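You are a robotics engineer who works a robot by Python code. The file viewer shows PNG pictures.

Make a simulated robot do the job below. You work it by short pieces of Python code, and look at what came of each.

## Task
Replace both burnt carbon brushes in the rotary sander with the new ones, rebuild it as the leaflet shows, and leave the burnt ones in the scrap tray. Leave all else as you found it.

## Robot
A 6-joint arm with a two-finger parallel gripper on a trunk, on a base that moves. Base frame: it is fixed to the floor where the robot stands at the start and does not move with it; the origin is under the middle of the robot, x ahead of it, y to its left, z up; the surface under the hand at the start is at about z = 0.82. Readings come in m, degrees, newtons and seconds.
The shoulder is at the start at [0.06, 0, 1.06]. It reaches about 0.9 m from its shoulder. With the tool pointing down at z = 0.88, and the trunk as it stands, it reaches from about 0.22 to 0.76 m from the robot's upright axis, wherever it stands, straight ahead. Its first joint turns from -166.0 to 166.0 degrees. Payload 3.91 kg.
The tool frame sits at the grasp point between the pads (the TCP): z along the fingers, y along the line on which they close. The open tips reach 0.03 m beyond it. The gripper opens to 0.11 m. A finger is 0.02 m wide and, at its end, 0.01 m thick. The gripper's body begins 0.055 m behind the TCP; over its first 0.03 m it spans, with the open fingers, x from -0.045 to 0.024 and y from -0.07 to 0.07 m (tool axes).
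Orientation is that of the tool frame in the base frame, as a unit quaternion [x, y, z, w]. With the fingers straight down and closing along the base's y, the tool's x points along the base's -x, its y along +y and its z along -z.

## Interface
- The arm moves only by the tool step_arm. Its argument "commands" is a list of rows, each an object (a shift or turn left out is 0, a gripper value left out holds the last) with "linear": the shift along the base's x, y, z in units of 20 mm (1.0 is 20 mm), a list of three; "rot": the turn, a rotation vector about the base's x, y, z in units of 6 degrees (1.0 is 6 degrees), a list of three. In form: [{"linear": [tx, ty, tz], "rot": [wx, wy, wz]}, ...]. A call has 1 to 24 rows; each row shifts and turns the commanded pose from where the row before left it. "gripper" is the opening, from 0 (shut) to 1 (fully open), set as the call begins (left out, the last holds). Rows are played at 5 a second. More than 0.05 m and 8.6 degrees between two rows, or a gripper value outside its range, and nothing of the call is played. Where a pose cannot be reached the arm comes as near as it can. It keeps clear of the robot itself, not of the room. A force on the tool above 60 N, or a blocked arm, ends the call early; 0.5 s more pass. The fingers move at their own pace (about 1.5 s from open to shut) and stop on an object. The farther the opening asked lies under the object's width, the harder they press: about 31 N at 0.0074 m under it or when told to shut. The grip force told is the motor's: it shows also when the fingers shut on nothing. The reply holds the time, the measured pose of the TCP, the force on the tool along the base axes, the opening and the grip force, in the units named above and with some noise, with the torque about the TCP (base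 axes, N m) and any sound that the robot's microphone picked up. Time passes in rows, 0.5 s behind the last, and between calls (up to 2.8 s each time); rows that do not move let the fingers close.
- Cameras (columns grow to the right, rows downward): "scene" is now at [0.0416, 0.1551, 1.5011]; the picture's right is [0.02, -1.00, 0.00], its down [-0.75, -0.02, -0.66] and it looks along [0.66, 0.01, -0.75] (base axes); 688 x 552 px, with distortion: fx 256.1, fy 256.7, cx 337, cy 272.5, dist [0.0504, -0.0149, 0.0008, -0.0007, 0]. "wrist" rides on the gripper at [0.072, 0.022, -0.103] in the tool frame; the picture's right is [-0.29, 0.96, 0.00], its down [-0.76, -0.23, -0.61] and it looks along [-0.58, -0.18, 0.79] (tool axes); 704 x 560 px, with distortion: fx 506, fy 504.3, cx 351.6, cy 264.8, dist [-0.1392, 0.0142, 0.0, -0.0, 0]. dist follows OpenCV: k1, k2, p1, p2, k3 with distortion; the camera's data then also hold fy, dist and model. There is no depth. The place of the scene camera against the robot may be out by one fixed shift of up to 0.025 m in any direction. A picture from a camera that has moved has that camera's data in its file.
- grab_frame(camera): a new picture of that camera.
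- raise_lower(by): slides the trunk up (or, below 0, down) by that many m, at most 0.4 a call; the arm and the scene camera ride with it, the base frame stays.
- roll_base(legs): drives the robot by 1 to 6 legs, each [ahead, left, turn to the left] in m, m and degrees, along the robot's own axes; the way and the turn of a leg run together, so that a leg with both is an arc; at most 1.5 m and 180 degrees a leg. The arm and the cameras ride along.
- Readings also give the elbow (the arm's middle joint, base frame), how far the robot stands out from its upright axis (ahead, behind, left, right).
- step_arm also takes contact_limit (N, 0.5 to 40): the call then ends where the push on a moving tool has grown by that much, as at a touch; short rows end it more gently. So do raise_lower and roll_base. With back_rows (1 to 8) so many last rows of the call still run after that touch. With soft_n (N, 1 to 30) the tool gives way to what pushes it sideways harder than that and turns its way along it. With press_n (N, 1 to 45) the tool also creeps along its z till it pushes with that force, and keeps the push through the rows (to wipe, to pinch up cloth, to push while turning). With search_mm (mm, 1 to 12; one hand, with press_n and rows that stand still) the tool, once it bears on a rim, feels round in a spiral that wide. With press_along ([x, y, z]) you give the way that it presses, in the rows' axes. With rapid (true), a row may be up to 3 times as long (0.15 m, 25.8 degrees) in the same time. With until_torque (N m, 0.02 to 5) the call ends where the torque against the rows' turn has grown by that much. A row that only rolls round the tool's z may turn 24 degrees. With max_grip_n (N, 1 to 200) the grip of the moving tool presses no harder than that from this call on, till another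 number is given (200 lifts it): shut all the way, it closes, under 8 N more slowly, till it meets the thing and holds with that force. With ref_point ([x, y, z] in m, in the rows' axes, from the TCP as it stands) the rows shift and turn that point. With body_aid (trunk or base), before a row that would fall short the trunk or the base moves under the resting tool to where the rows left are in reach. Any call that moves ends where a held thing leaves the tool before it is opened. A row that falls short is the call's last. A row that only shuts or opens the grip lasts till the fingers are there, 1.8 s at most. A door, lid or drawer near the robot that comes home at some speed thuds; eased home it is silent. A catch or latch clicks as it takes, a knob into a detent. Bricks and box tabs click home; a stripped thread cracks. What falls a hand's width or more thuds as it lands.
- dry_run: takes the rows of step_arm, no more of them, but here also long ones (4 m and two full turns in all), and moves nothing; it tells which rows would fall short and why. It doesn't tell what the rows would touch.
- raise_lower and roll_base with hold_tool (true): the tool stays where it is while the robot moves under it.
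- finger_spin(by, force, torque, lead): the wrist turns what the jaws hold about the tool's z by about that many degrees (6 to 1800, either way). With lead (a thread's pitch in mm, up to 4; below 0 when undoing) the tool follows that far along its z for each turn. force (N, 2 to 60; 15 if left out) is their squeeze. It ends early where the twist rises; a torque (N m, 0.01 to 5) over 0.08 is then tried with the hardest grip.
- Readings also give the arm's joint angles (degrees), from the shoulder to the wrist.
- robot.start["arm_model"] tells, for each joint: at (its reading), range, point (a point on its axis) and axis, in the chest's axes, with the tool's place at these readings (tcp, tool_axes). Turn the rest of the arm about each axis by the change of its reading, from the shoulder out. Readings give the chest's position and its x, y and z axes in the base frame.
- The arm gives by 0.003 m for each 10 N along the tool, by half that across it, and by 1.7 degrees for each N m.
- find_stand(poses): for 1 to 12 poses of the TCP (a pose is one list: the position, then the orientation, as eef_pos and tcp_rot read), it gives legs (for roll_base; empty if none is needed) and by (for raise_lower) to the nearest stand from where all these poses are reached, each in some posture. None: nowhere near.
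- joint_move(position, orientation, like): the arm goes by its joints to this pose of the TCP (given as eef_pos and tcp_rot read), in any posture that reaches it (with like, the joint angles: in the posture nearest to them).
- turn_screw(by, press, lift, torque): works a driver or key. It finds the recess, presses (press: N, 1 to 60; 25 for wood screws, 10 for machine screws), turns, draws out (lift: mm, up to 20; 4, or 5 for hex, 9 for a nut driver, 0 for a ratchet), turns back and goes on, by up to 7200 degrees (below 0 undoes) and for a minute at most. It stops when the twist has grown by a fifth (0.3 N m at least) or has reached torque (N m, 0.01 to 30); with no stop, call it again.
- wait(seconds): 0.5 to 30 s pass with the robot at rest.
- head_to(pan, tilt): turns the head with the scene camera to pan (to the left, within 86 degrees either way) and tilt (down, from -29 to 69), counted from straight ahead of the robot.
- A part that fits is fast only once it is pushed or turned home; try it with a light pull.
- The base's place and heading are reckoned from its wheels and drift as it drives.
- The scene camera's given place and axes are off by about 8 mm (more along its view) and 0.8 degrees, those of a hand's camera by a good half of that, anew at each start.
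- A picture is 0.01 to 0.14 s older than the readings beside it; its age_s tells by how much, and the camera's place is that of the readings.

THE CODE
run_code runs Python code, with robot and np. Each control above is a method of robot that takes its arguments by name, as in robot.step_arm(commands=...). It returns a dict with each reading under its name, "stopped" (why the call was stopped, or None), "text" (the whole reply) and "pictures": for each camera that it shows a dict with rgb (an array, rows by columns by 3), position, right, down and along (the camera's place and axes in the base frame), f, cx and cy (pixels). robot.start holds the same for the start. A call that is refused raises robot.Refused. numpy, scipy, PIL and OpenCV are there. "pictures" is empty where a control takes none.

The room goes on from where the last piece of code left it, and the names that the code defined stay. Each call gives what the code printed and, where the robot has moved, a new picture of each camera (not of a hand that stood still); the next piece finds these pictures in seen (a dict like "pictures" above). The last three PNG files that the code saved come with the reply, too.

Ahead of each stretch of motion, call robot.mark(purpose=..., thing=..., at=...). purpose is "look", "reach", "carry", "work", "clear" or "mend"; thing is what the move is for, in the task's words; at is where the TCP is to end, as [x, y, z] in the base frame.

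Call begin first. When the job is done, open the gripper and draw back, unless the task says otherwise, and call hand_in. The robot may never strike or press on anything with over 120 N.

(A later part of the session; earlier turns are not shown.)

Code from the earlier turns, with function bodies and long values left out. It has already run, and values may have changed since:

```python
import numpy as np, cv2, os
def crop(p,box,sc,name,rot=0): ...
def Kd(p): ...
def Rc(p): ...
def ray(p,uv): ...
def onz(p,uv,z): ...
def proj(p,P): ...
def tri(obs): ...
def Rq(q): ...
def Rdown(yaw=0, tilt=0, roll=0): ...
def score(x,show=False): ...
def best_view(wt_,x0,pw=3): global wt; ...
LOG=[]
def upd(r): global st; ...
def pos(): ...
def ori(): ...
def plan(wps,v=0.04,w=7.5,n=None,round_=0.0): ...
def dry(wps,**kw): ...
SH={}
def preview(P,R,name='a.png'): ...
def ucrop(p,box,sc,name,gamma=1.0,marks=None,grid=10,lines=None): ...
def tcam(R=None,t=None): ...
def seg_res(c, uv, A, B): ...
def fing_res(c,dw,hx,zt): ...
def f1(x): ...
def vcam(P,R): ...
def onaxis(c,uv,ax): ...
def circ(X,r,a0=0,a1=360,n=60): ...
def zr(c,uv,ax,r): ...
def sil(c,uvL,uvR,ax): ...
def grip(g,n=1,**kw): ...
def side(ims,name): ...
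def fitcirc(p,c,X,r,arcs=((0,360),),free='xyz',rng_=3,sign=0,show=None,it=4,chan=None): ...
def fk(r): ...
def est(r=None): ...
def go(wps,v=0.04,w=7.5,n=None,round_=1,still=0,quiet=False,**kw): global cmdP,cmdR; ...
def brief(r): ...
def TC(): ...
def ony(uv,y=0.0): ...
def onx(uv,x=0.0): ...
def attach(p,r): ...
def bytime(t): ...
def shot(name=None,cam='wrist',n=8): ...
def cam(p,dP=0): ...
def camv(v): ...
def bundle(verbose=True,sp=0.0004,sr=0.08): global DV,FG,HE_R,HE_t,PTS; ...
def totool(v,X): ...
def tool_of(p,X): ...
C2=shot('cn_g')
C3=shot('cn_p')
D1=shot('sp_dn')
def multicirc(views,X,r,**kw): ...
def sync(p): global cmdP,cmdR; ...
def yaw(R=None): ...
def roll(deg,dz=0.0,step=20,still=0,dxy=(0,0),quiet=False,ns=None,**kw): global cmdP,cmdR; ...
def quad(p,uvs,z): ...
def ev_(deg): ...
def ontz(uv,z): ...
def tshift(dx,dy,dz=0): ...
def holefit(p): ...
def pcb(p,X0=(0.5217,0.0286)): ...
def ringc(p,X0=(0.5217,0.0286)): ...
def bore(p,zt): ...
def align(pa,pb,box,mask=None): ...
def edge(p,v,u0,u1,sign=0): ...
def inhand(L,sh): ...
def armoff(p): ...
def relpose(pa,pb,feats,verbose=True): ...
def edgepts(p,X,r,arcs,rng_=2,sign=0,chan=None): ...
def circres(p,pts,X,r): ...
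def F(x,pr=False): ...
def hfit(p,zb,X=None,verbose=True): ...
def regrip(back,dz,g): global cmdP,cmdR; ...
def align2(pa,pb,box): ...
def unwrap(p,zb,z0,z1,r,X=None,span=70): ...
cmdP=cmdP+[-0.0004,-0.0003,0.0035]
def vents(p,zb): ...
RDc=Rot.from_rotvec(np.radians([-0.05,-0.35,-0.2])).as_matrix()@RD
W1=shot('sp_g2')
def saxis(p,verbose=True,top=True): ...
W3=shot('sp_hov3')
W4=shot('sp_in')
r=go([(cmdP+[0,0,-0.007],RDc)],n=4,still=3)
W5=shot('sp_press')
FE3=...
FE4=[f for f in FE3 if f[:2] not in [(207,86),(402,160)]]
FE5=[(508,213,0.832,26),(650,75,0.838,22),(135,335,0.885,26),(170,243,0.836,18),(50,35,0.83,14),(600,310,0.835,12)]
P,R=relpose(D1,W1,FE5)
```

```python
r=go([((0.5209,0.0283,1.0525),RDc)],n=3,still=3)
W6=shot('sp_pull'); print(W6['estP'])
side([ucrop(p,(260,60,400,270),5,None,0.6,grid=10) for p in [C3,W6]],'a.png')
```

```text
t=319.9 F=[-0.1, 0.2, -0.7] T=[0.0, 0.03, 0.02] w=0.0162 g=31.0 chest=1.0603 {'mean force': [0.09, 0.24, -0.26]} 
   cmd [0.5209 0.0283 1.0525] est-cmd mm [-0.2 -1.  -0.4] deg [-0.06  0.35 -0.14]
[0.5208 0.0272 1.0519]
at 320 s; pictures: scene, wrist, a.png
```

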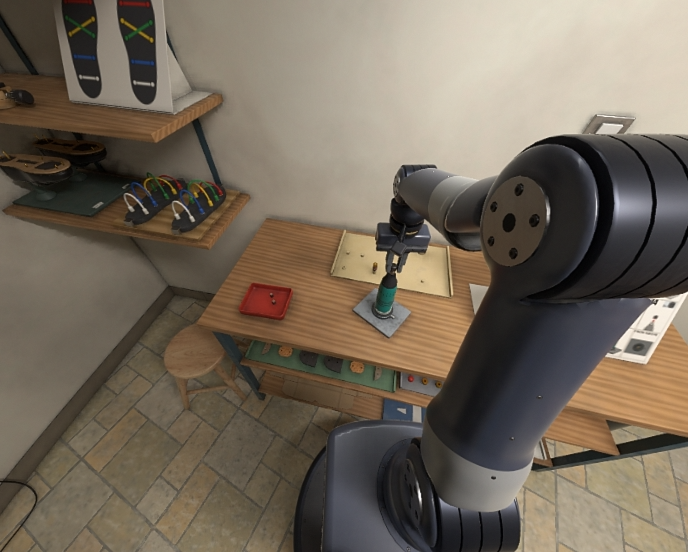

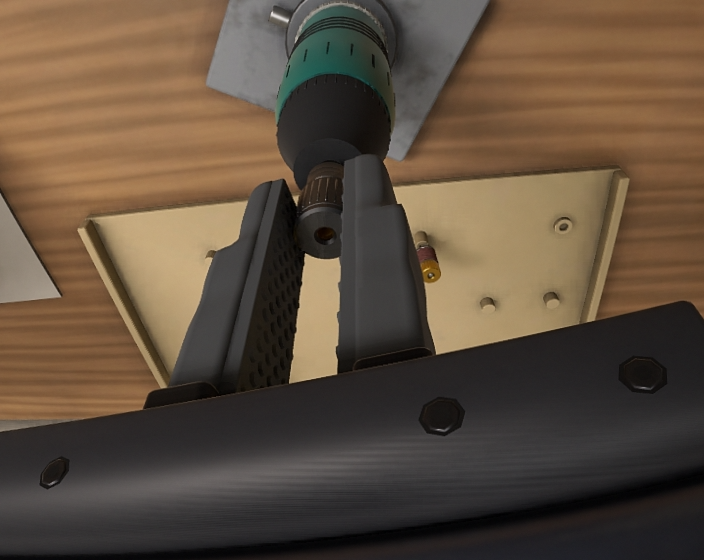

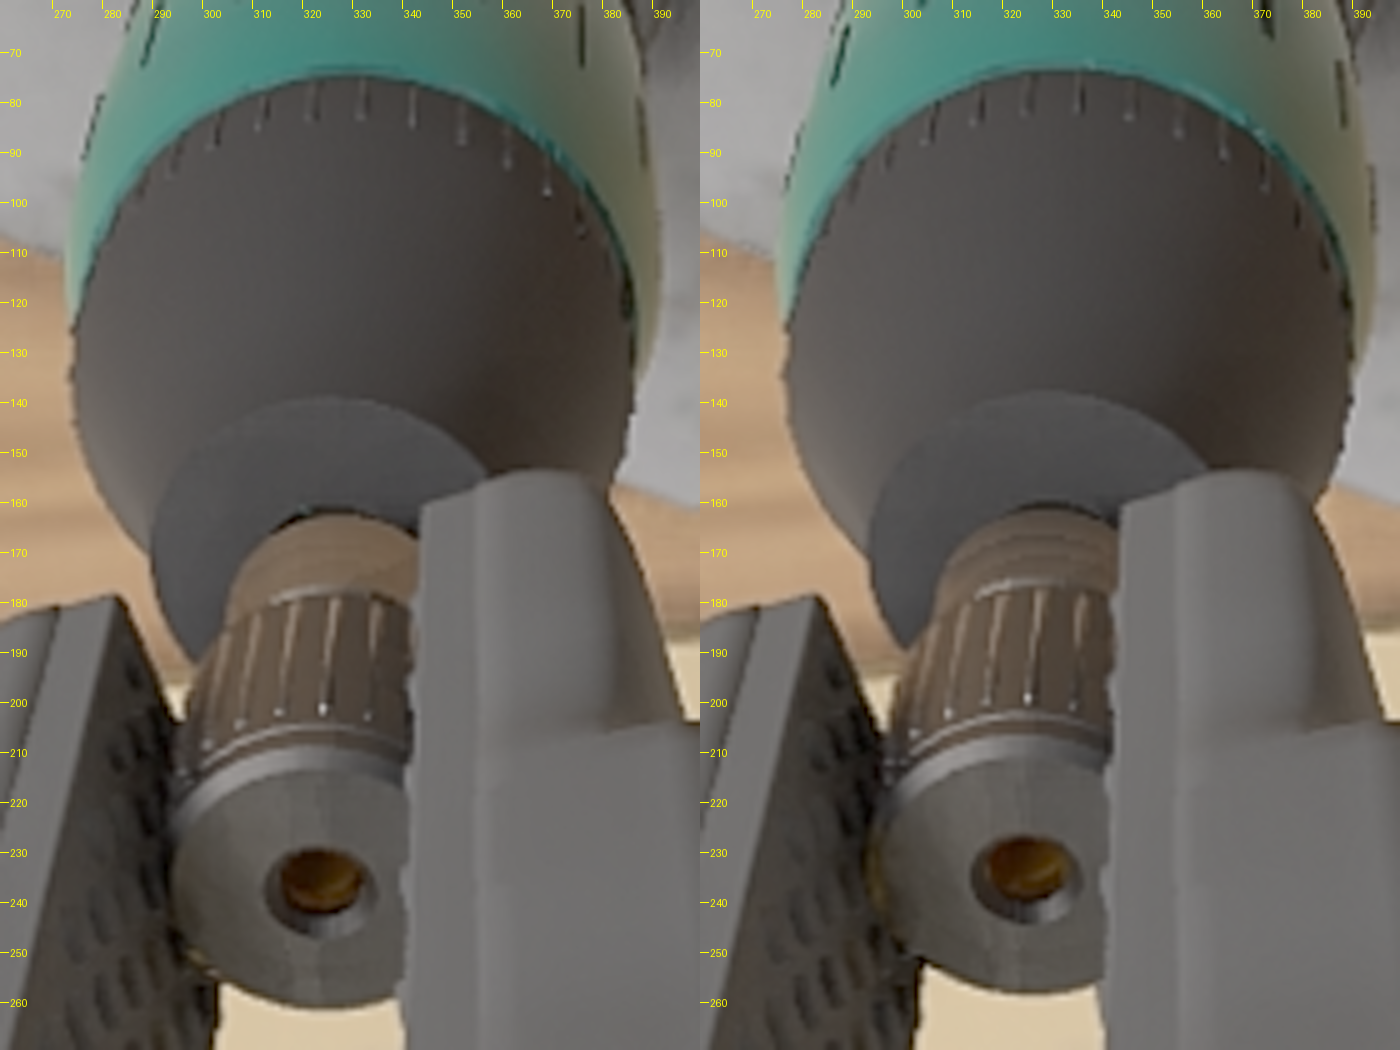

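```python
robot.mark(purpose='work',thing='spindle with collet and collet nut',at=[0.5212,0.028,1.048])
r=go([((0.5208,0.0286,1.0615),RDc)],n=2,still=1)
W7=shot('sp_hov4'); print(W7['estP']); o=saxis(W7,top=[(110,230)])
sa=W7['estP']+W7['estR']@np.array([-0.0009,0.0005,0.0422]); print('spindle axis',sa.round(4), ((o['top']-sa[:2])*1e3).round(2))
side([ucrop(p,(290,120,370,200),8,None,0.5,grid=10) for p in [W3,W7]],'a.png')
```

```text
t=320.9 F=[0.6, -0.3, 0.3] T=[0.0, -0.04, 0.01] w=0.0162 g=31.0 chest=1.0603  
   cmd [0.5208 0.0286 1.0615] est-cmd mm [ 0.2 -0.  -1.1] deg [-0.06  0.35 -0.14]
[0.5213 0.0284 1.0607]
   jun [0.5216 0.0288 0.9688 0.0203] 0.1 35
   top [0.5217 0.0289 1.0057 0.0117] 0.1 28
spindle axis [0.5221 0.0289 1.0185] [-0.48  0.05]
at 321 s; pictures: scene, wrist, a.png
```

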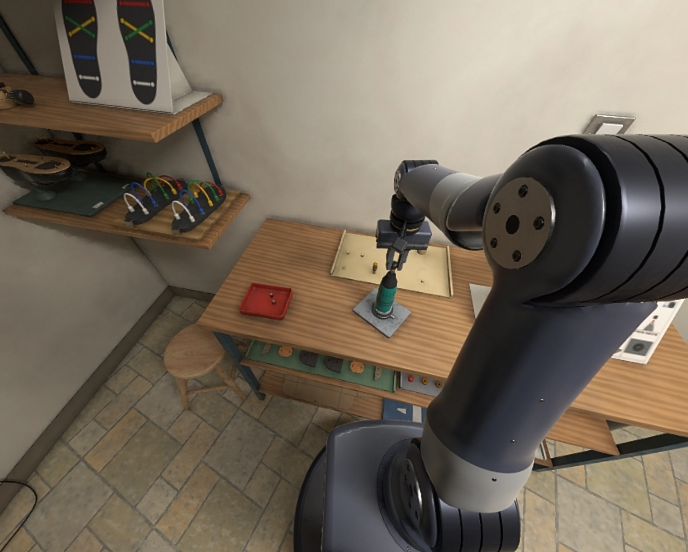

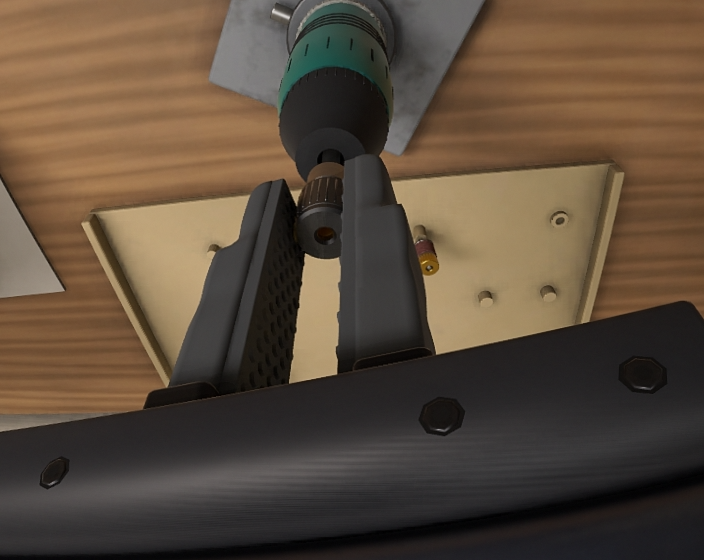

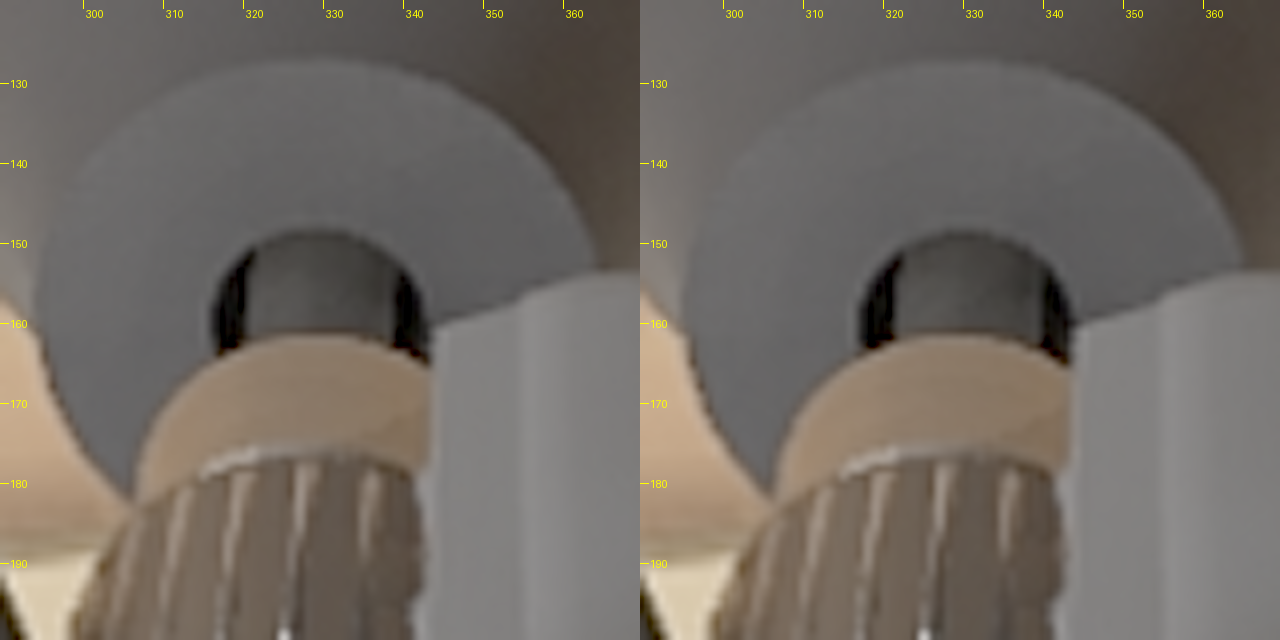

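```python
r=go([((0.5202,0.0287,1.0555),RDc),((0.520,0.0287,1.047),RDc),((0.5197,0.0287,1.0385),RDc)],n=8,round_=0,still=3)
print(r['text'][-120:])
W8=shot('sp_press2'); print(W8['estP'])
for nm,box in dict(hole=(308,222,338,255),body=(305,180,340,205),conetop=(300,135,350,158),jun=(290,68,375,100),plate=(195,75,220,100),ring=(552,215,578,240)).items(): print(nm,align(W5,W8,box),align(C2,W8,box))
FE4=[f for f in FE3 if f[:2] not in [(207,86),(402,160),(20,240)]]
for p in [W4,W5,W8]:
    P,R=relpose(C2,p,FE4,verbose=False); print(P.round(4))
side([ucrop(p,(260,60,400,270),4,None,0.6,grid=10) for p in [C2,W5,W8]],'a.png')
```

```text
t=323.2 F=[-1.1, -0.6, 18.7] T=[-0.03, 0.01, -0.02] w=0.0162 g=31.0 chest=1.06 {'mean force': [-0.82, -0.08, 18.47]} 
   cmd [0.5197 0.0287 1.0385] est-cmd mm [0.8 0.  7.5] deg [ 0.05 -0.22 -0.14]
, 1.06]
chest axes: [[1.0, 0.0005, 0.0003], [-0.0005, 1.0, -0.0004], [-0.0003, 0.0004, 1.0]]
head pan, tilt: [1.2, 48.9]
[0.52   0.0287 1.0462]
hole (array([-0.89,  6.34]), np.float64(0.98)) (array([0.49, 3.55]), np.float64(0.97))
body (array([-1.86,  5.92]), np.float64(0.93)) (array([-0.58,  3.56]), np.float64(0.9))
conetop (array([-6.39,  6.24]), np.float64(0.69)) (array([-0.86,  1.4 ]), np.float64(0.84))
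jun (array([-1.59,  5.18]), np.float64(0.93)) (array([0.46, 0.65]), np.float64(0.92))
plate (array([-1.75,  1.9 ]), np.float64(0.99)) (array([-1.34, -1.49]), np.float64(0.98))
ring (array([0.43, 1.84]), np.float64(0.98)) (array([ 0.67, -3.28]), np.float64(0.97))
corr [-0.91  0.14 -0.23 -0.06  0.11  0.07] sd [0.28 0.32 0.22 0.05 0.07 0.03] rms 0.04866637291149025
[0.5211 0.0279 1.0491]
corr [-0.33 -0.59  0.36  0.12  0.16  0.07] sd [0.28 0.32 0.22 0.05 0.07 0.03] rms 0.17156695316583498
[0.5214 0.027  1.0491]
corr [ 0.12 -1.16 -0.17  0.08  0.12  0.1 ] sd [0.27 0.32 0.22 0.04 0.07 0.03] rms 0.13746818399373498
[0.5201 0.0275 1.046 ]
at 323 s; pictures: scene, wrist, a.png
```

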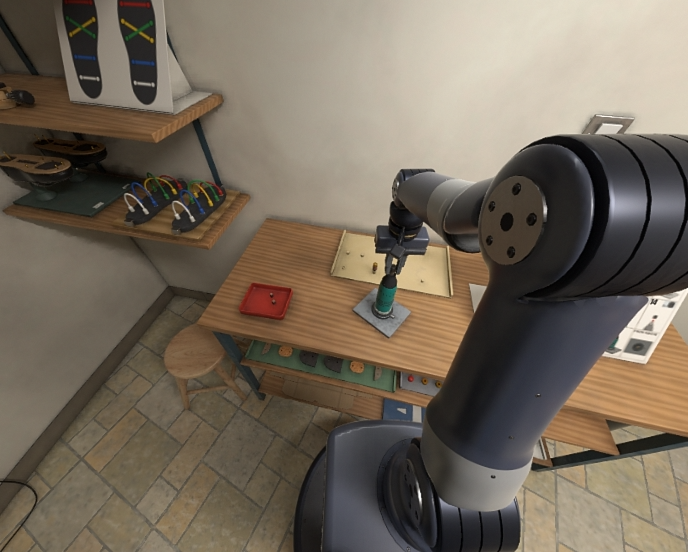

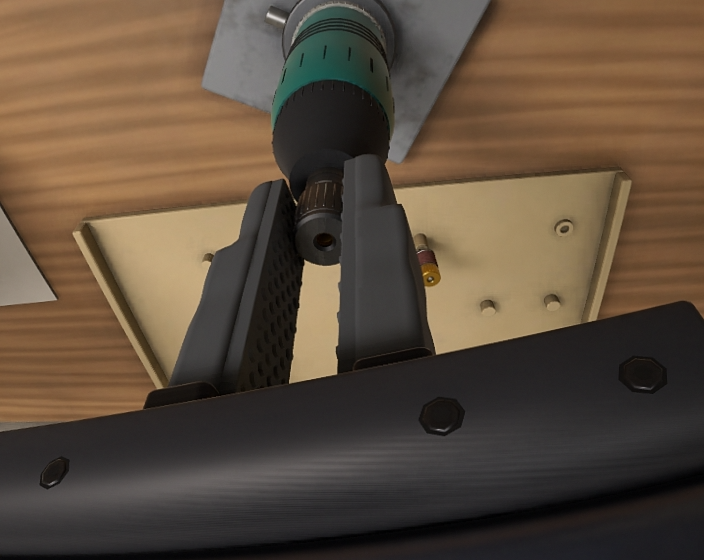

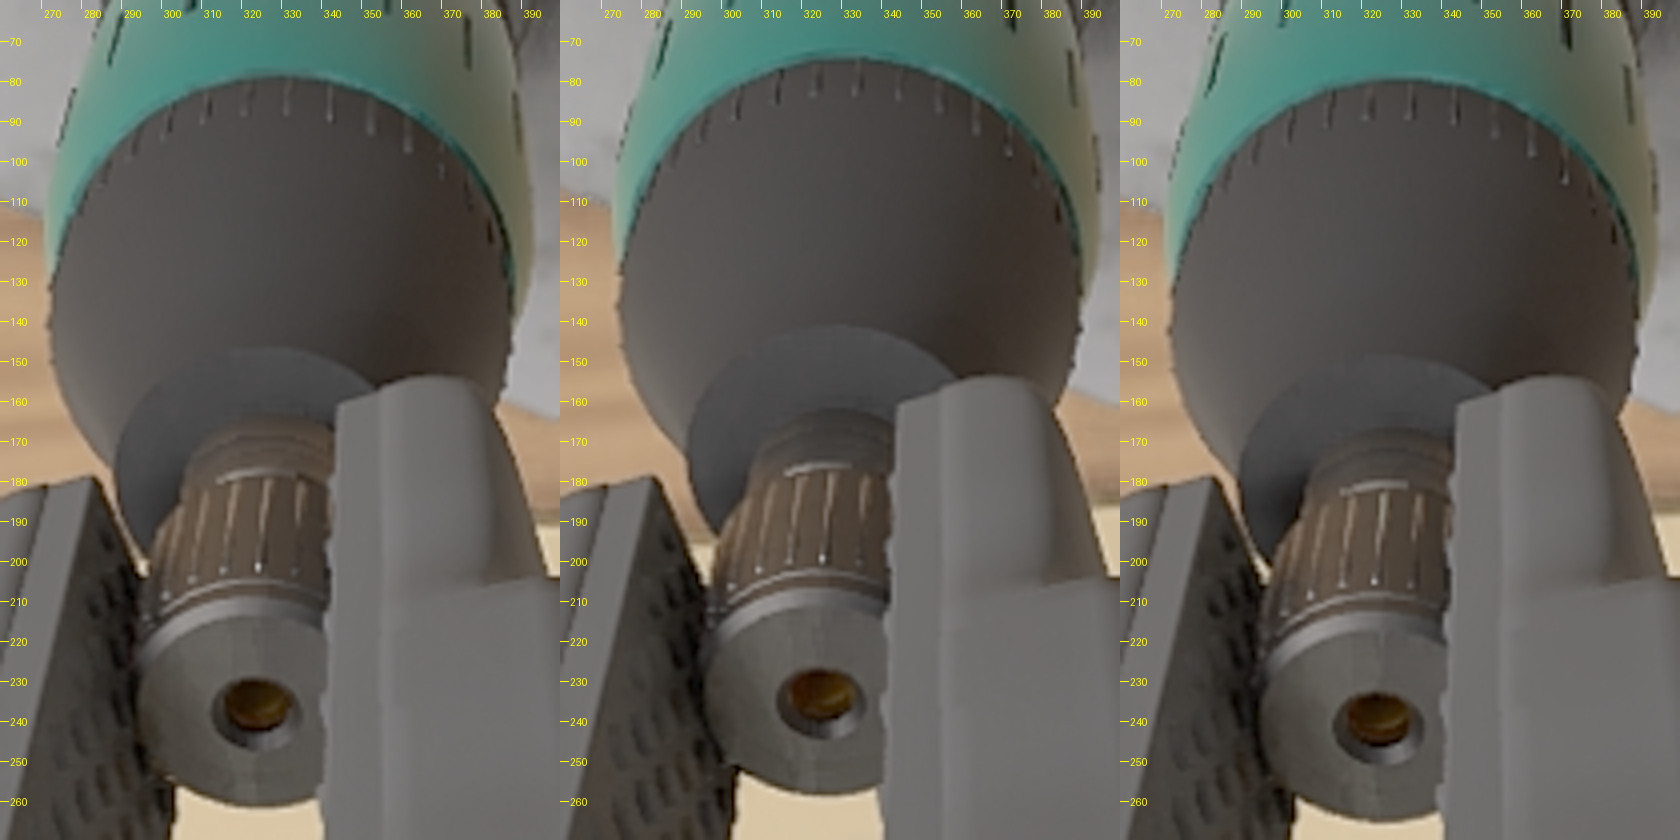

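```python
r=go([((0.5205,0.0288,1.0495),RDc)],n=3,still=4)
W9=shot('sp_pull2'); print(W9['estP'])
for nm,box in dict(hole=(308,228,338,261),conetop=(300,140,350,160),jun=(290,72,375,104)).items(): print(nm,align(W8,W9,box))
```

```text
t=324.7 F=[-0.3, 1.0, -0.8] T=[0.02, 0.01, -0.02] w=0.0162 g=31.1 chest=1.0602 {'mean force': [-0.19, -0.01, -0.42]} 
   cmd [0.5205 0.0288 1.0495] est-cmd mm [ 0.  -0.1 -0.9] deg [-0.06  0.35 -0.14]
[0.5207 0.0287 1.0484]
hole (array([0.  , 0.16]), np.float64(1.0))
conetop (array([ 5.25, -2.46]), np.float64(0.78))
jun (array([ 0.81, -2.21]), np.float64(0.93))
at 325 s; pictures: scene, wrist
```

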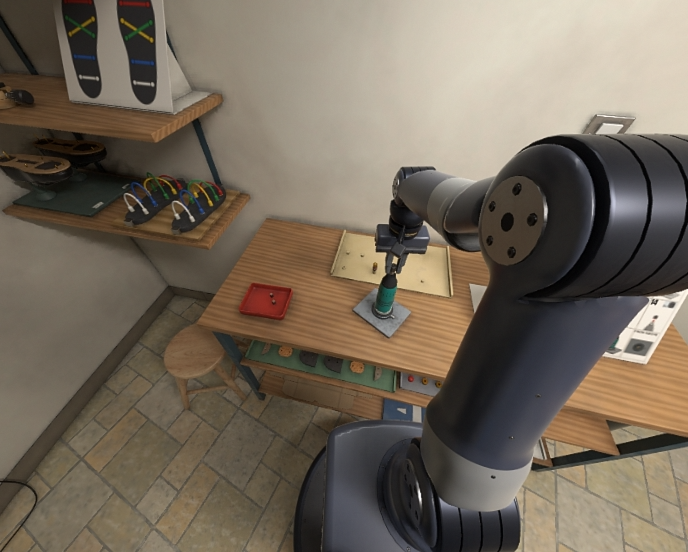

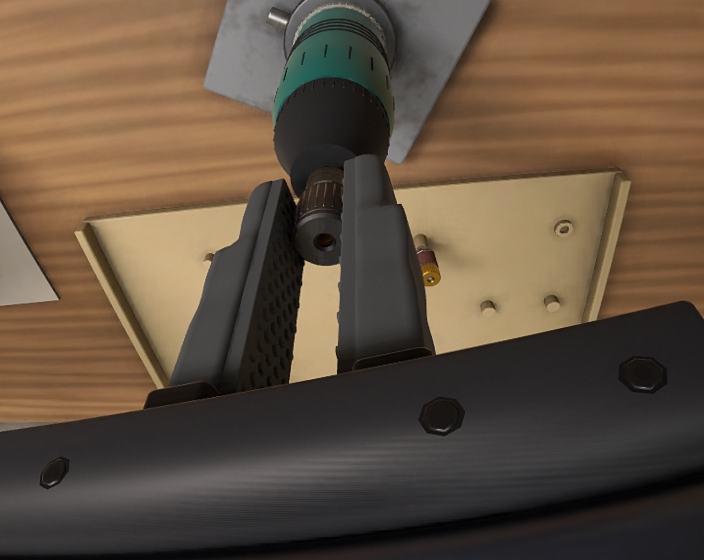

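```python
for r_ in LOG[:48]:
    if 'eef_pos' in r_:
        print(r_['time'],r_['eef_pos'],r_['ft_force'],r_.get('mean force'),r_['ft_torque'],r_['width'],r_['chest position'][2],(r_['stopped'] or '')[:70],[k for k in r_ if 'sound' in k or 'hear' in k])
print(set(k for r_ in LOG for k in r_))
```

```text
1.2 [0.3748, -0.2142, 1.2823] [-0.3, 0.6, -0.9] None [0.01, 0.0, 0.04] 0.1101 1.06  []
4.5 [0.3803, -0.5294, 1.0959] [0.7, 0.1, 0.2] None [-0.01, 0.02, -0.01] 0.1101 1.0602  []
8.4 [0.4554, -0.0194, 1.1065] [-0.6, 0.5, 0.1] None [0.01, 0.01, -0.01] 0.1101 1.0601  []
10.5 [0.5174, 0.0272, 1.1138] [0.0, 0.2, 0.1] [0.08, 0.28, 0.17] [0.04, 0.0, 0.02] 0.0273 1.0601  []
12.0 [0.5203, 0.0288, 1.0724] [-0.5, 0.7, 0.4] [0.32, 0.14, -0.23] [-0.03, 0.0, 0.01] 0.0273 1.0601  []
13.4 [0.52, 0.0283, 1.072] [0.3, -0.1, 0.5] [0.05, 0.19, -0.16] [-0.04, 0.01, 0.04] 0.0144 1.0601  []
16.0 [0.5187, 0.0277, 1.0759] [0.6, 0.5, 0.7] [-0.24, -0.01, -0.14] [0.0, 0.01, -0.02] 0.0144 1.0601  []
17.3 [0.52, 0.0276, 1.0803] [-0.3, 0.2, -0.5] None [0.03, 0.01, 0.0] 0.0144 1.0602 stopped in row 3: the force on the tool changed by as much as was aske ['heard']
19.5 [0.5198, 0.0278, 1.1067] [-0.6, -1.3, -0.2] None [-0.03, 0.01, 0.02] 0.0144 1.0601  []
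22.3 [0.6787, 0.0411, 0.9088] [-0.7, -0.4, -0.4] None [0.01, 0.02, 0.0] 0.0144 1.0604  []
23.2 [0.6788, 0.0396, 0.8961] [-0.5, 0.6, 0.4] None [-0.03, 0.04, 0.03] 0.0144 1.0604  []
26.1 [0.6788, 0.04, 0.8813] [-0.1, 1.9, -0.8] None [0.09, -0.03, -0.01] 0.0144 1.0604 stopped in row 12: the force on the tool changed by as much as was ask []
26.8 [0.6786, 0.0404, 0.8815] [-0.1, 1.2, 0.5] [-0.09, 0.38, 0.15] [-0.03, 0.0, -0.02] 0.0285 1.0604  []
28.2 [0.6786, 0.0395, 0.9246] [-0.4, 0.1, -1.2] None [-0.04, 0.01, -0.01] 0.0285 1.0604  []
30.5 [0.5193, 0.0276, 1.0747] [-0.3, 0.3, -0.6] None [0.0, -0.02, 0.02] 0.0285 1.0588  []
31.6 [0.5213, 0.0302, 1.0483] [0.2, -0.1, 0.6] None [-0.01, -0.02, -0.01] 0.0285 1.0588  []
32.6 [0.5209, 0.0297, 1.048] [0.9, 0.6, 1.1] [0.0, 0.01, 0.26] [-0.03, 0.05, 0.01] 0.0159 1.0588  []
34.0 [0.5204, 0.029, 1.0526] [-1.7, -0.7, -10.8] None [-0.09, 0.04, -0.03] 0.0159 1.0586  []
34.8 [0.5199, 0.0295, 1.0586] [0.4, 0.1, 0.4] None [-0.02, 0.01, -0.02] 0.0159 1.0589  ['heard']
36.2 [0.5198, 0.0292, 1.081] [-0.2, -0.8, -0.2] None [0.0, -0.01, 0.0] 0.0159 1.0588  []
39.1 [0.6762, 0.0985, 0.8787] [0.4, 1.4, -0.1] None [-0.03, -0.01, -0.04] 0.0159 1.0607  []
41.4 [0.6756, 0.0973, 0.8692] [-0.6, 0.5, 0.3] None [0.0, 0.0, 0.0] 0.0159 1.0607 stopped in row 9: the force on the tool changed by as much as was aske []
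42.1 [0.6754, 0.0974, 0.8692] [0.2, -0.2, -0.2] [-0.21, 0.14, 0.03] [0.0, -0.06, 0.01] 0.0292 1.0607  []
43.3 [0.6742, 0.0972, 0.9025] [-0.4, -0.2, -0.4] None [0.0, -0.02, -0.02] 0.0292 1.0607  []
45.9 [0.5188, 0.0284, 1.0304] [0.3, -0.8, 0.4] None [0.04, -0.03, -0.01] 0.0701 1.0601  []
47.1 [0.5204, 0.0278, 0.9795] [0.0, 0.1, -0.4] None [-0.02, 0.02, -0.02] 0.0701 1.0601  []
48.1 [0.5208, 0.0269, 0.9659] [-1.0, -1.2, 0.1] None [-0.02, 0.01, -0.03] 0.0701 1.0601  []
49.3 [0.5215, 0.0283, 0.9655] [0.6, 2.6, -1.1] [0.55, 1.52, 0.14] [-0.06, -0.1, -0.12] 0.0459 1.0601  []
50.7 [0.5214, 0.0282, 0.9656] [0.0, 2.4, -14.9] None [0.03, -0.1, 0.05] 0.0459 1.0592  []
52.0 [0.5205, 0.0277, 0.9673] [0.2, 0.0, -23.0] None [-0.01, 0.0, 0.01] 0.0459 1.0593  []
53.8 [0.5214, 0.0286, 0.9648] [-0.7, 1.9, -5.2] [-1.51, 1.97, -5.72] [0.3, 0.12, 0.12] 0.0459 1.0602  []
54.7 [0.5214, 0.0286, 0.9648] [-0.3, 2.3, -0.5] None [-0.22, 0.04, 0.33] 0.0459 1.0602 stopped in row 3: the torque grew by the amount asked; the commanded p []
55.4 [0.5202, 0.0278, 0.965] [-0.2, -0.6, -0.6] [-0.1, 0.49, -0.38] [0.01, -0.01, 0.01] 0.0573 1.0601  []
56.6 [0.5197, 0.0256, 1.0032] [-0.3, 0.0, -0.2] None [-0.01, 0.0, 0.01] 0.0573 1.0601  []
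57.6 [0.5208, 0.0272, 1.0027] [1.4, -2.7, -0.1] [0.42, -1.7, 0.06] [0.01, 0.01, -0.03] 0.0398 1.0601  []
59.9 [0.5214, 0.0288, 1.0042] [0.3, -0.6, -0.2] None [0.06, 0.01, -0.01] 0.0398 1.0603 stopped in row 8: the force on the tool changed by as much as was aske []
60.7 [0.5214, 0.0288, 1.0042] [-0.5, -2.4, 5.1] [-0.36, -1.83, 4.78] [0.05, 0.02, 0.0] 0.0398 1.0603  []
63.1 [0.5213, 0.0287, 1.0042] [2.7, -2.6, 2.8] None [-0.02, 0.02, -0.07] 0.0398 1.0601  []
64.0 [0.5214, 0.0285, 1.0043] [0.5, 1.1, -4.7] [1.7, 1.5, -4.27] [0.01, -0.03, -0.08] 0.0398 1.06  []
66.5 [0.5215, 0.0293, 1.0038] [0.3, 1.4, -4.9] [0.95, 1.79, -4.58] [0.04, -0.04, 0.0] 0.0398 1.0601  []
69.8 [0.5231, 0.0276, 1.0032] [2.2, -2.8, -5.1] [1.18, -1.65, -4.38] [-0.01, -0.06, 0.04] 0.0398 1.0601  []
72.0 [0.523, 0.0271, 1.0034] [0.8, 0.1, -21.7] [0.41, -0.07, -22.1] [0.01, 0.01, 0.01] 0.0398 1.0602  []
73.6 [0.5237, 0.0267, 1.0047] [0.0, -2.1, -4.2] [-0.53, -1.95, -5.95] [-0.02, -0.01, 0.06] 0.0399 1.0596  []
76.7 [0.524, 0.0272, 1.0051] [2.5, 0.5, -3.9] [2.87, 1.08, -4.41] [0.0, 0.01, 0.0] 0.0399 1.0596  []
77.4 [0.5219, 0.0272, 1.0037] [0.1, 0.4, -0.2] None [0.01, -0.02, -0.01] 0.0597 1.0597  []
79.8 [0.5224, 0.0273, 1.0032] [-1.1, 0.4, 0.0] None [-0.03, -0.01, -0.03] 0.0597 1.0596  []
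82.5 [0.5223, 0.027, 0.967] [1.2, -0.7, -0.1] None [0.0, -0.06, 0.03] 0.0597 1.0596  []
83.6 [0.522, 0.027, 0.9665] [-1.8, 1.6, 0.0] [-1.01, 0.32, 0.21] [-0.04, -0.03, -0.04] 0.046 1.0596  []
{'chest position', 'stopped in row 11', 'stopped in row 14', 'stopped in row 4', 'ft_force', 'mean force', 'stopped in row 7', 'stopped in row 8', 'stands out', 'joint angles', 'trunk travel left (down, up)', "joints allow a turn about the tool's z of", 'stopped in row 3', 'stopped', 'elbow', 'chest axes', 'width', 'stopped in row 17', 'heard', 'grasp_force', 'robot x, y, heading', 'time', 'head pan, tilt', 'stopped in row 9', 'eef_pos', 'tcp_rot', 'stopped in row 22', 'stopped in row 10', 'stopped in row 16', 'ft_torque', 'stopped in row 12', 'text'}
at 325 s; pictures: none, as the robot has not moved
```

```python
for r_ in LOG:
    if 'heard' in r_: print(r_['time'],r_['eef_pos'],r_['heard'])
for k in ['cn_pre','cn_g','cn_p','cn_p2']:
    print(k,SH[k]['estP'],SH[k]['cmdP'])
side([ucrop(SH[k],(270,90,390,270),4,None,0.55,grid=10) for k in ['cn_pre','cn_g','cn_p','cn_p2']],'a.png')
ucrop(SH['leafA'],(150,60,560,200),4,'b.png',0.8,grid=0);
```

```text
17.3 [0.52, 0.0276, 1.0803] pop
34.8 [0.5199, 0.0295, 1.0586] pop
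cn_pre [0.5194 0.0269 1.0735] [0.5204 0.0275 1.0745]
cn_g [0.5197 0.0289 1.0473] [0.5205 0.0287 1.048 ]
cn_p [0.5198 0.0292 1.0523] [0.5205 0.0287 1.057 ]
cn_p2 [0.5198 0.0292 1.0585] [0.5205 0.0287 1.059 ]
at 325 s; pictures: a.png, b.png
```

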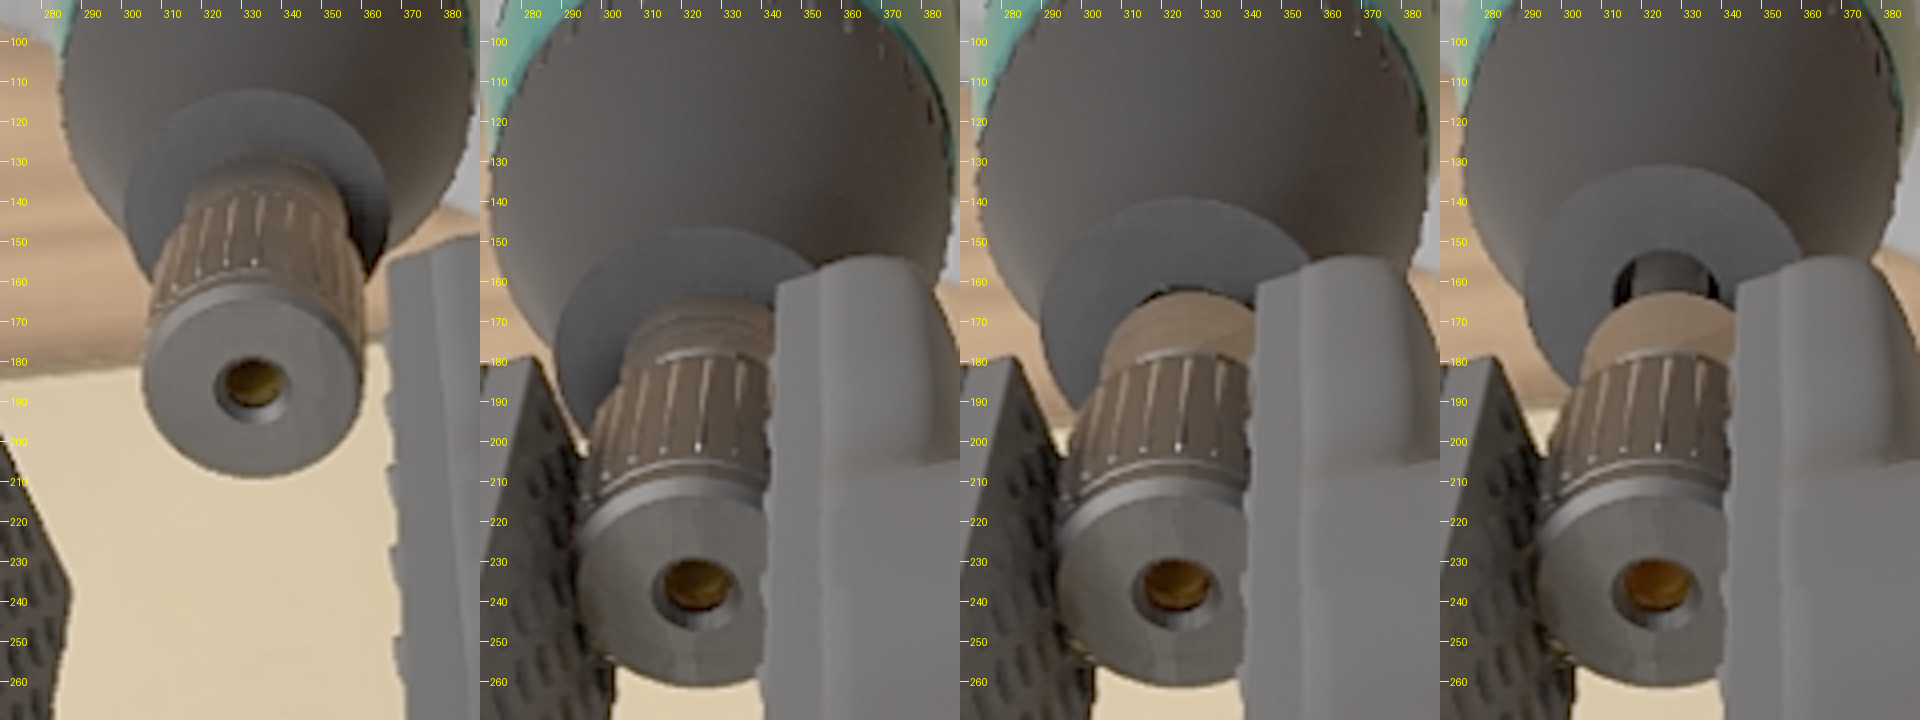

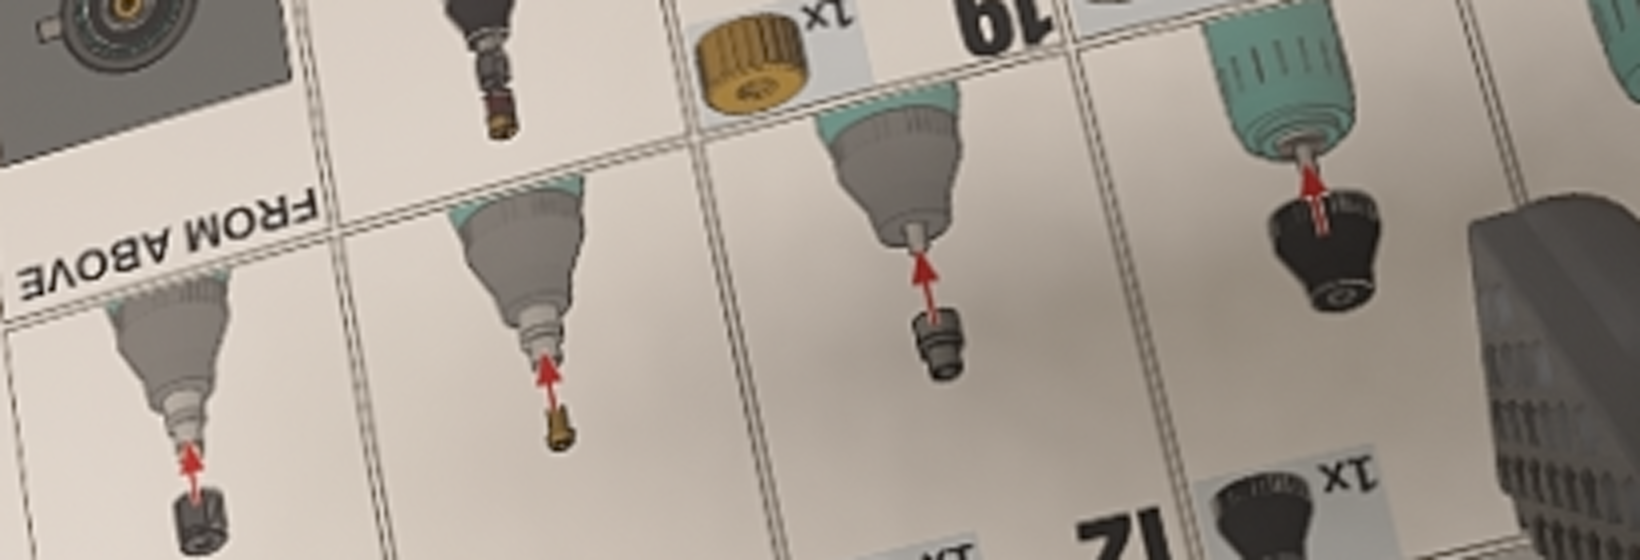

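```python
for k in ['g1','g1c','g1p','g1p2','m_up']:
    print(k,SH[k]['estP'].round(4),SH[k]['cmdP'].round(4),SH[k]['width'])
side([ucrop(SH[k],(280,90,380,290),4,None,0.55,grid=10) for k in ['g1','g1c','g1p','g1p2','m_up']],'a.png')
```

```text
g1 [0.5205 0.0277 1.0717] [0.5204 0.0275 1.072 ] 0.0273
g1c [0.5201 0.0269 1.0717] [0.5204 0.0275 1.072 ] 0.0144
g1p [0.5201 0.027  1.0766] [0.5204 0.0275 1.077 ] 0.0144
g1p2 [0.5196 0.027  1.0807] [0.52   0.0276 1.0803] 0.0144
m_up [0.5203 0.027  1.1065] [0.5204 0.0275 1.108 ] 0.0144
at 325 s; pictures: a.png
```

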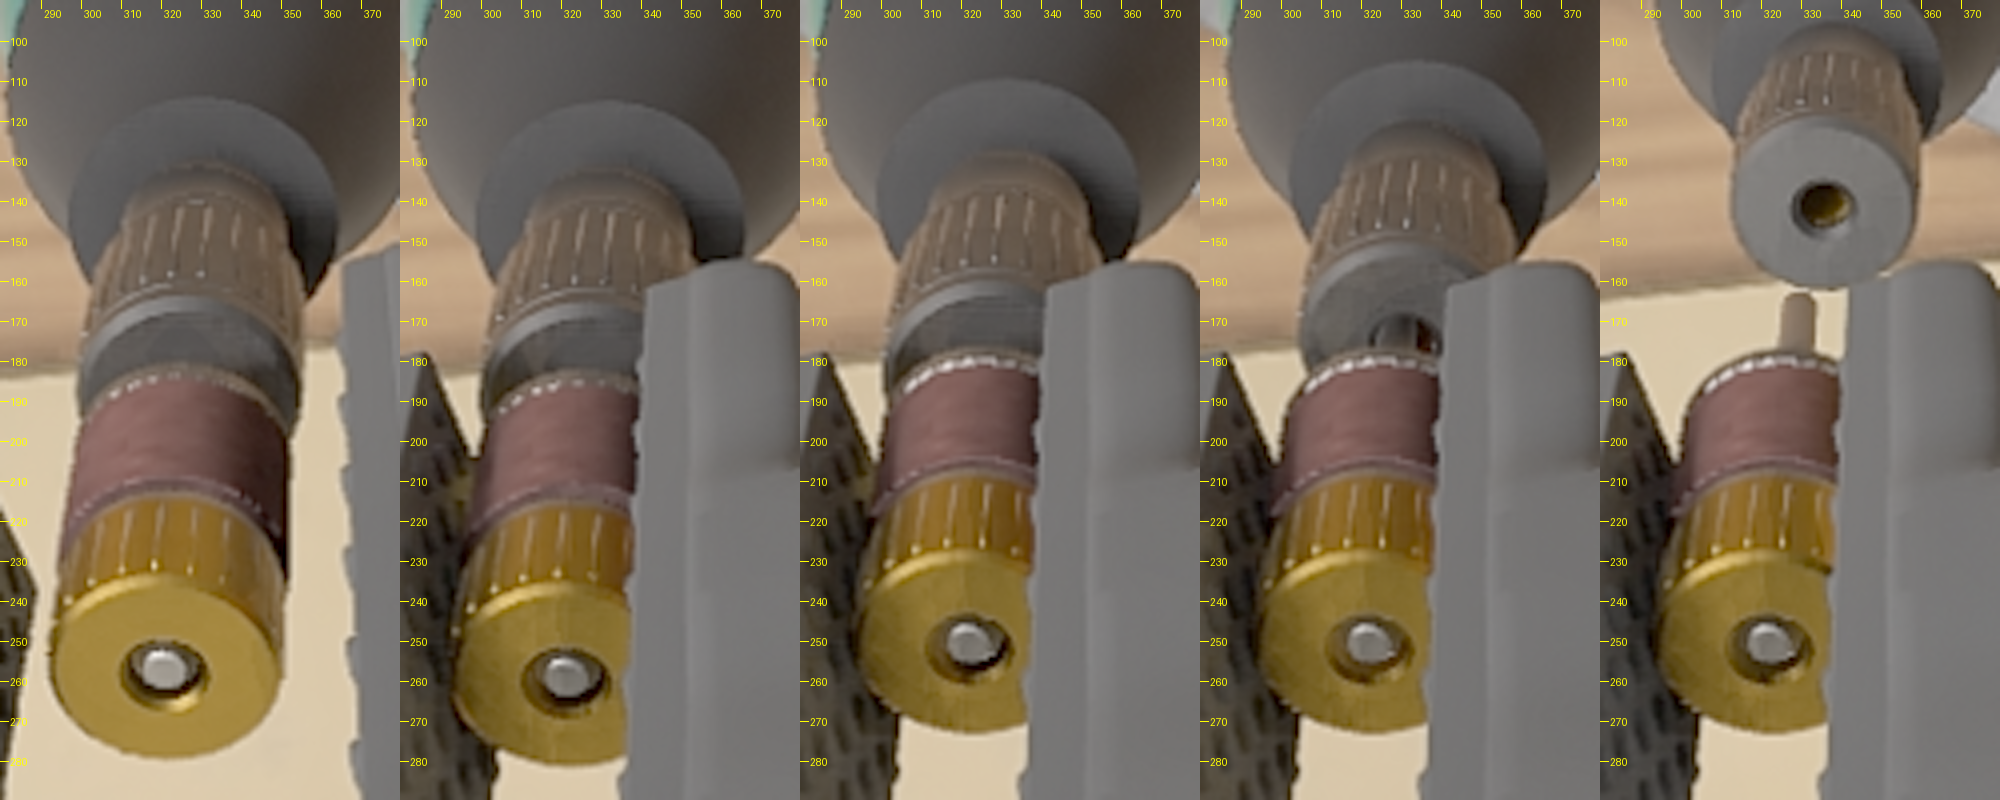

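```python
print([(r_['time'],r_['grasp_force']) for r_ in LOG[4:9]])
robot.mark(purpose='work',thing='spindle with collet and collet nut',at=[0.521,0.0285,1.046])
r=go([((0.5205,0.0287,1.058),RDc)],n=2,quiet=True)
r=go([((0.5203,0.0287,1.052),RDc),((0.5201,0.0287,1.0432),RDc)],n=4,round_=0,still=1)
r=grip(0.21)
W10=shot('sp_rel'); print(W10['estP'])
r=go([((0.5205,0.0283,1.0725),RDc)],v=0.012,still=1)
W11=shot('sp_rel2'); print(W11['estP'])
side([ucrop(p,(280,90,390,240),6,None,0.55,grid=10) for p in [SH['cn_pre'],W11]],'a.png')
for nm,box in dict(nut=(305,160,360,210),knurl=(312,135,355,160),conetop=(305,108,362,128),jun=(295,55,375,85)).items(): print(nm,align(SH['cn_pre'],W11,box))
```

```text
[(12.0, 0.0), (13.4, 31.1), (16.0, 31.3), (17.3, 30.7), (19.5, 31.3)]
t=326.5 F=[0.7, 0.4, 7.5] T=[-0.01, -0.02, 0.02] w=0.0162 g=30.7 chest=1.0604  
   cmd [0.5201 0.0287 1.0432] est-cmd mm [-0.3 -0.4  2.9] deg [ 0.05  0.12 -0.03]
t=328.3 F=[0.6, 0.5, 0.4] T=[-0.01, -0.03, -0.01] w=0.0234 g=0.0 chest=1.0602 {'mean force': [-0.36, -0.33, 0.19]} 
[0.5205 0.0284 1.0461]
t=329.9 F=[-0.5, -0.4, 1.0] T=[0.0, -0.02, 0.0] w=0.0234 g=0.1 chest=1.0602  
   cmd [0.5205 0.0283 1.0725] est-cmd mm [ 0.2 -0.3  0.3] deg [-0.06  0.24 -0.03]
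[0.521  0.0277 1.0725]
nut (array([-2.75,  3.09]), np.float64(0.89))
knurl (array([-3.67,  3.4 ]), np.float64(0.82))
conetop (array([-0.93,  1.34]), np.float64(0.97))
jun (array([-0.84,  0.65]), np.float64(0.94))
at 330 s; pictures: scene, wrist, a.png
```

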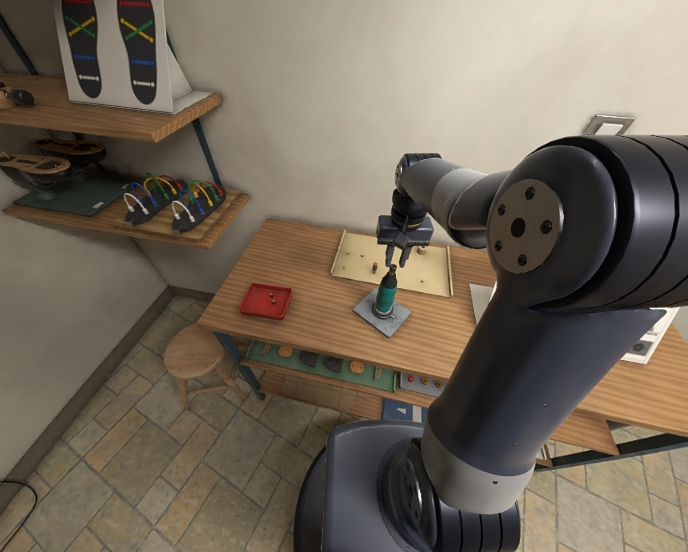

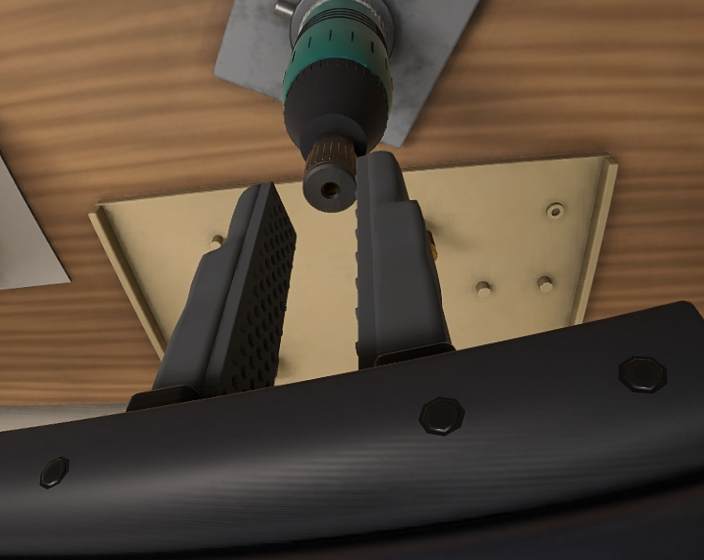

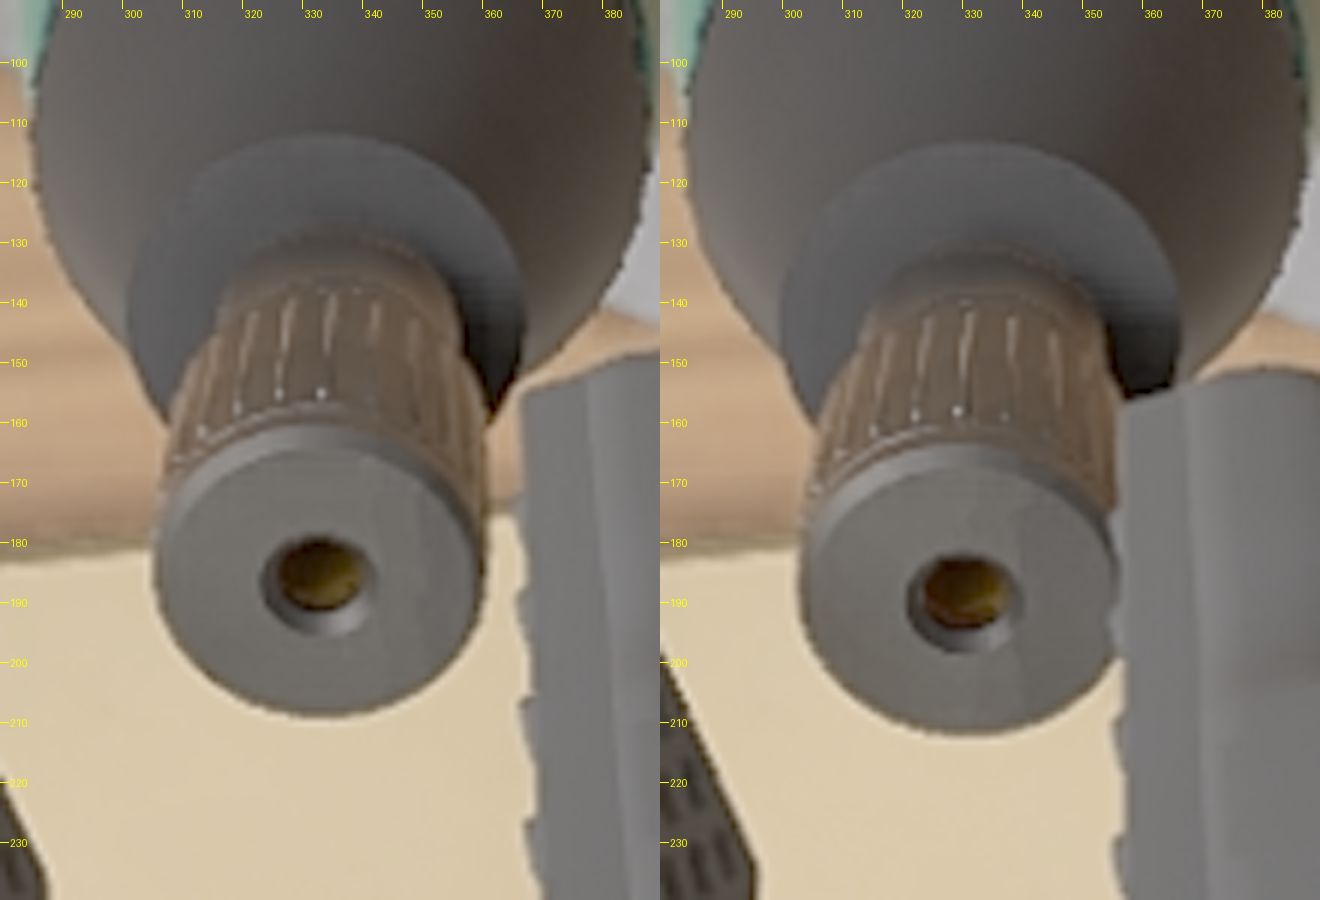

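```python
N0=fitcirc(W11,cam(W11),onz(cam(W11),(330.5,190),1.037),0.003,[(0,360)],'xy',rng_=3); print(N0, (tool_of(W11,N0[0])*1e3).round(1))
r=grip(0.0)
d=N0[0][:2]-W11['estP'][:2]+[0.0,-0.0004]
r=go([(cmdP+[d[0],d[1],-0.004],RDc)],n=1,still=6,press_n=32)
W12=shot('sp_press3'); print(W12['estP'],r.get('heard'))
ucrop(W12,(260,60,420,260),5,'a.png',0.55,grid=10);
```

```text
(array([0.5218, 0.0288, 1.037 , 0.003 ]), 0.29276644710650396, 86) [-0.7  1.2 35.5]
t=330.7 F=[-0.3, 0.5, 0.0] T=[-0.04, 0.0, 0.0] w=0.0001 g=24.2 chest=1.0602 {'mean force': [-0.14, -0.15, 0.0]} 
t=332.3 F=[-0.3, -0.4, 31.6] T=[-0.04, 0.04, -0.03] w=0.0001 g=23.9 chest=1.0595 {'mean force': [-1.15, -0.2, 26.72]} 
   cmd [0.5215 0.0282 1.0639] est-cmd mm [0. 0. 0.] deg [-0.06 -0.45 -0.14]
[0.5218 0.0283 1.064 ] None
at 332 s; pictures: scene, wrist, a.png
```

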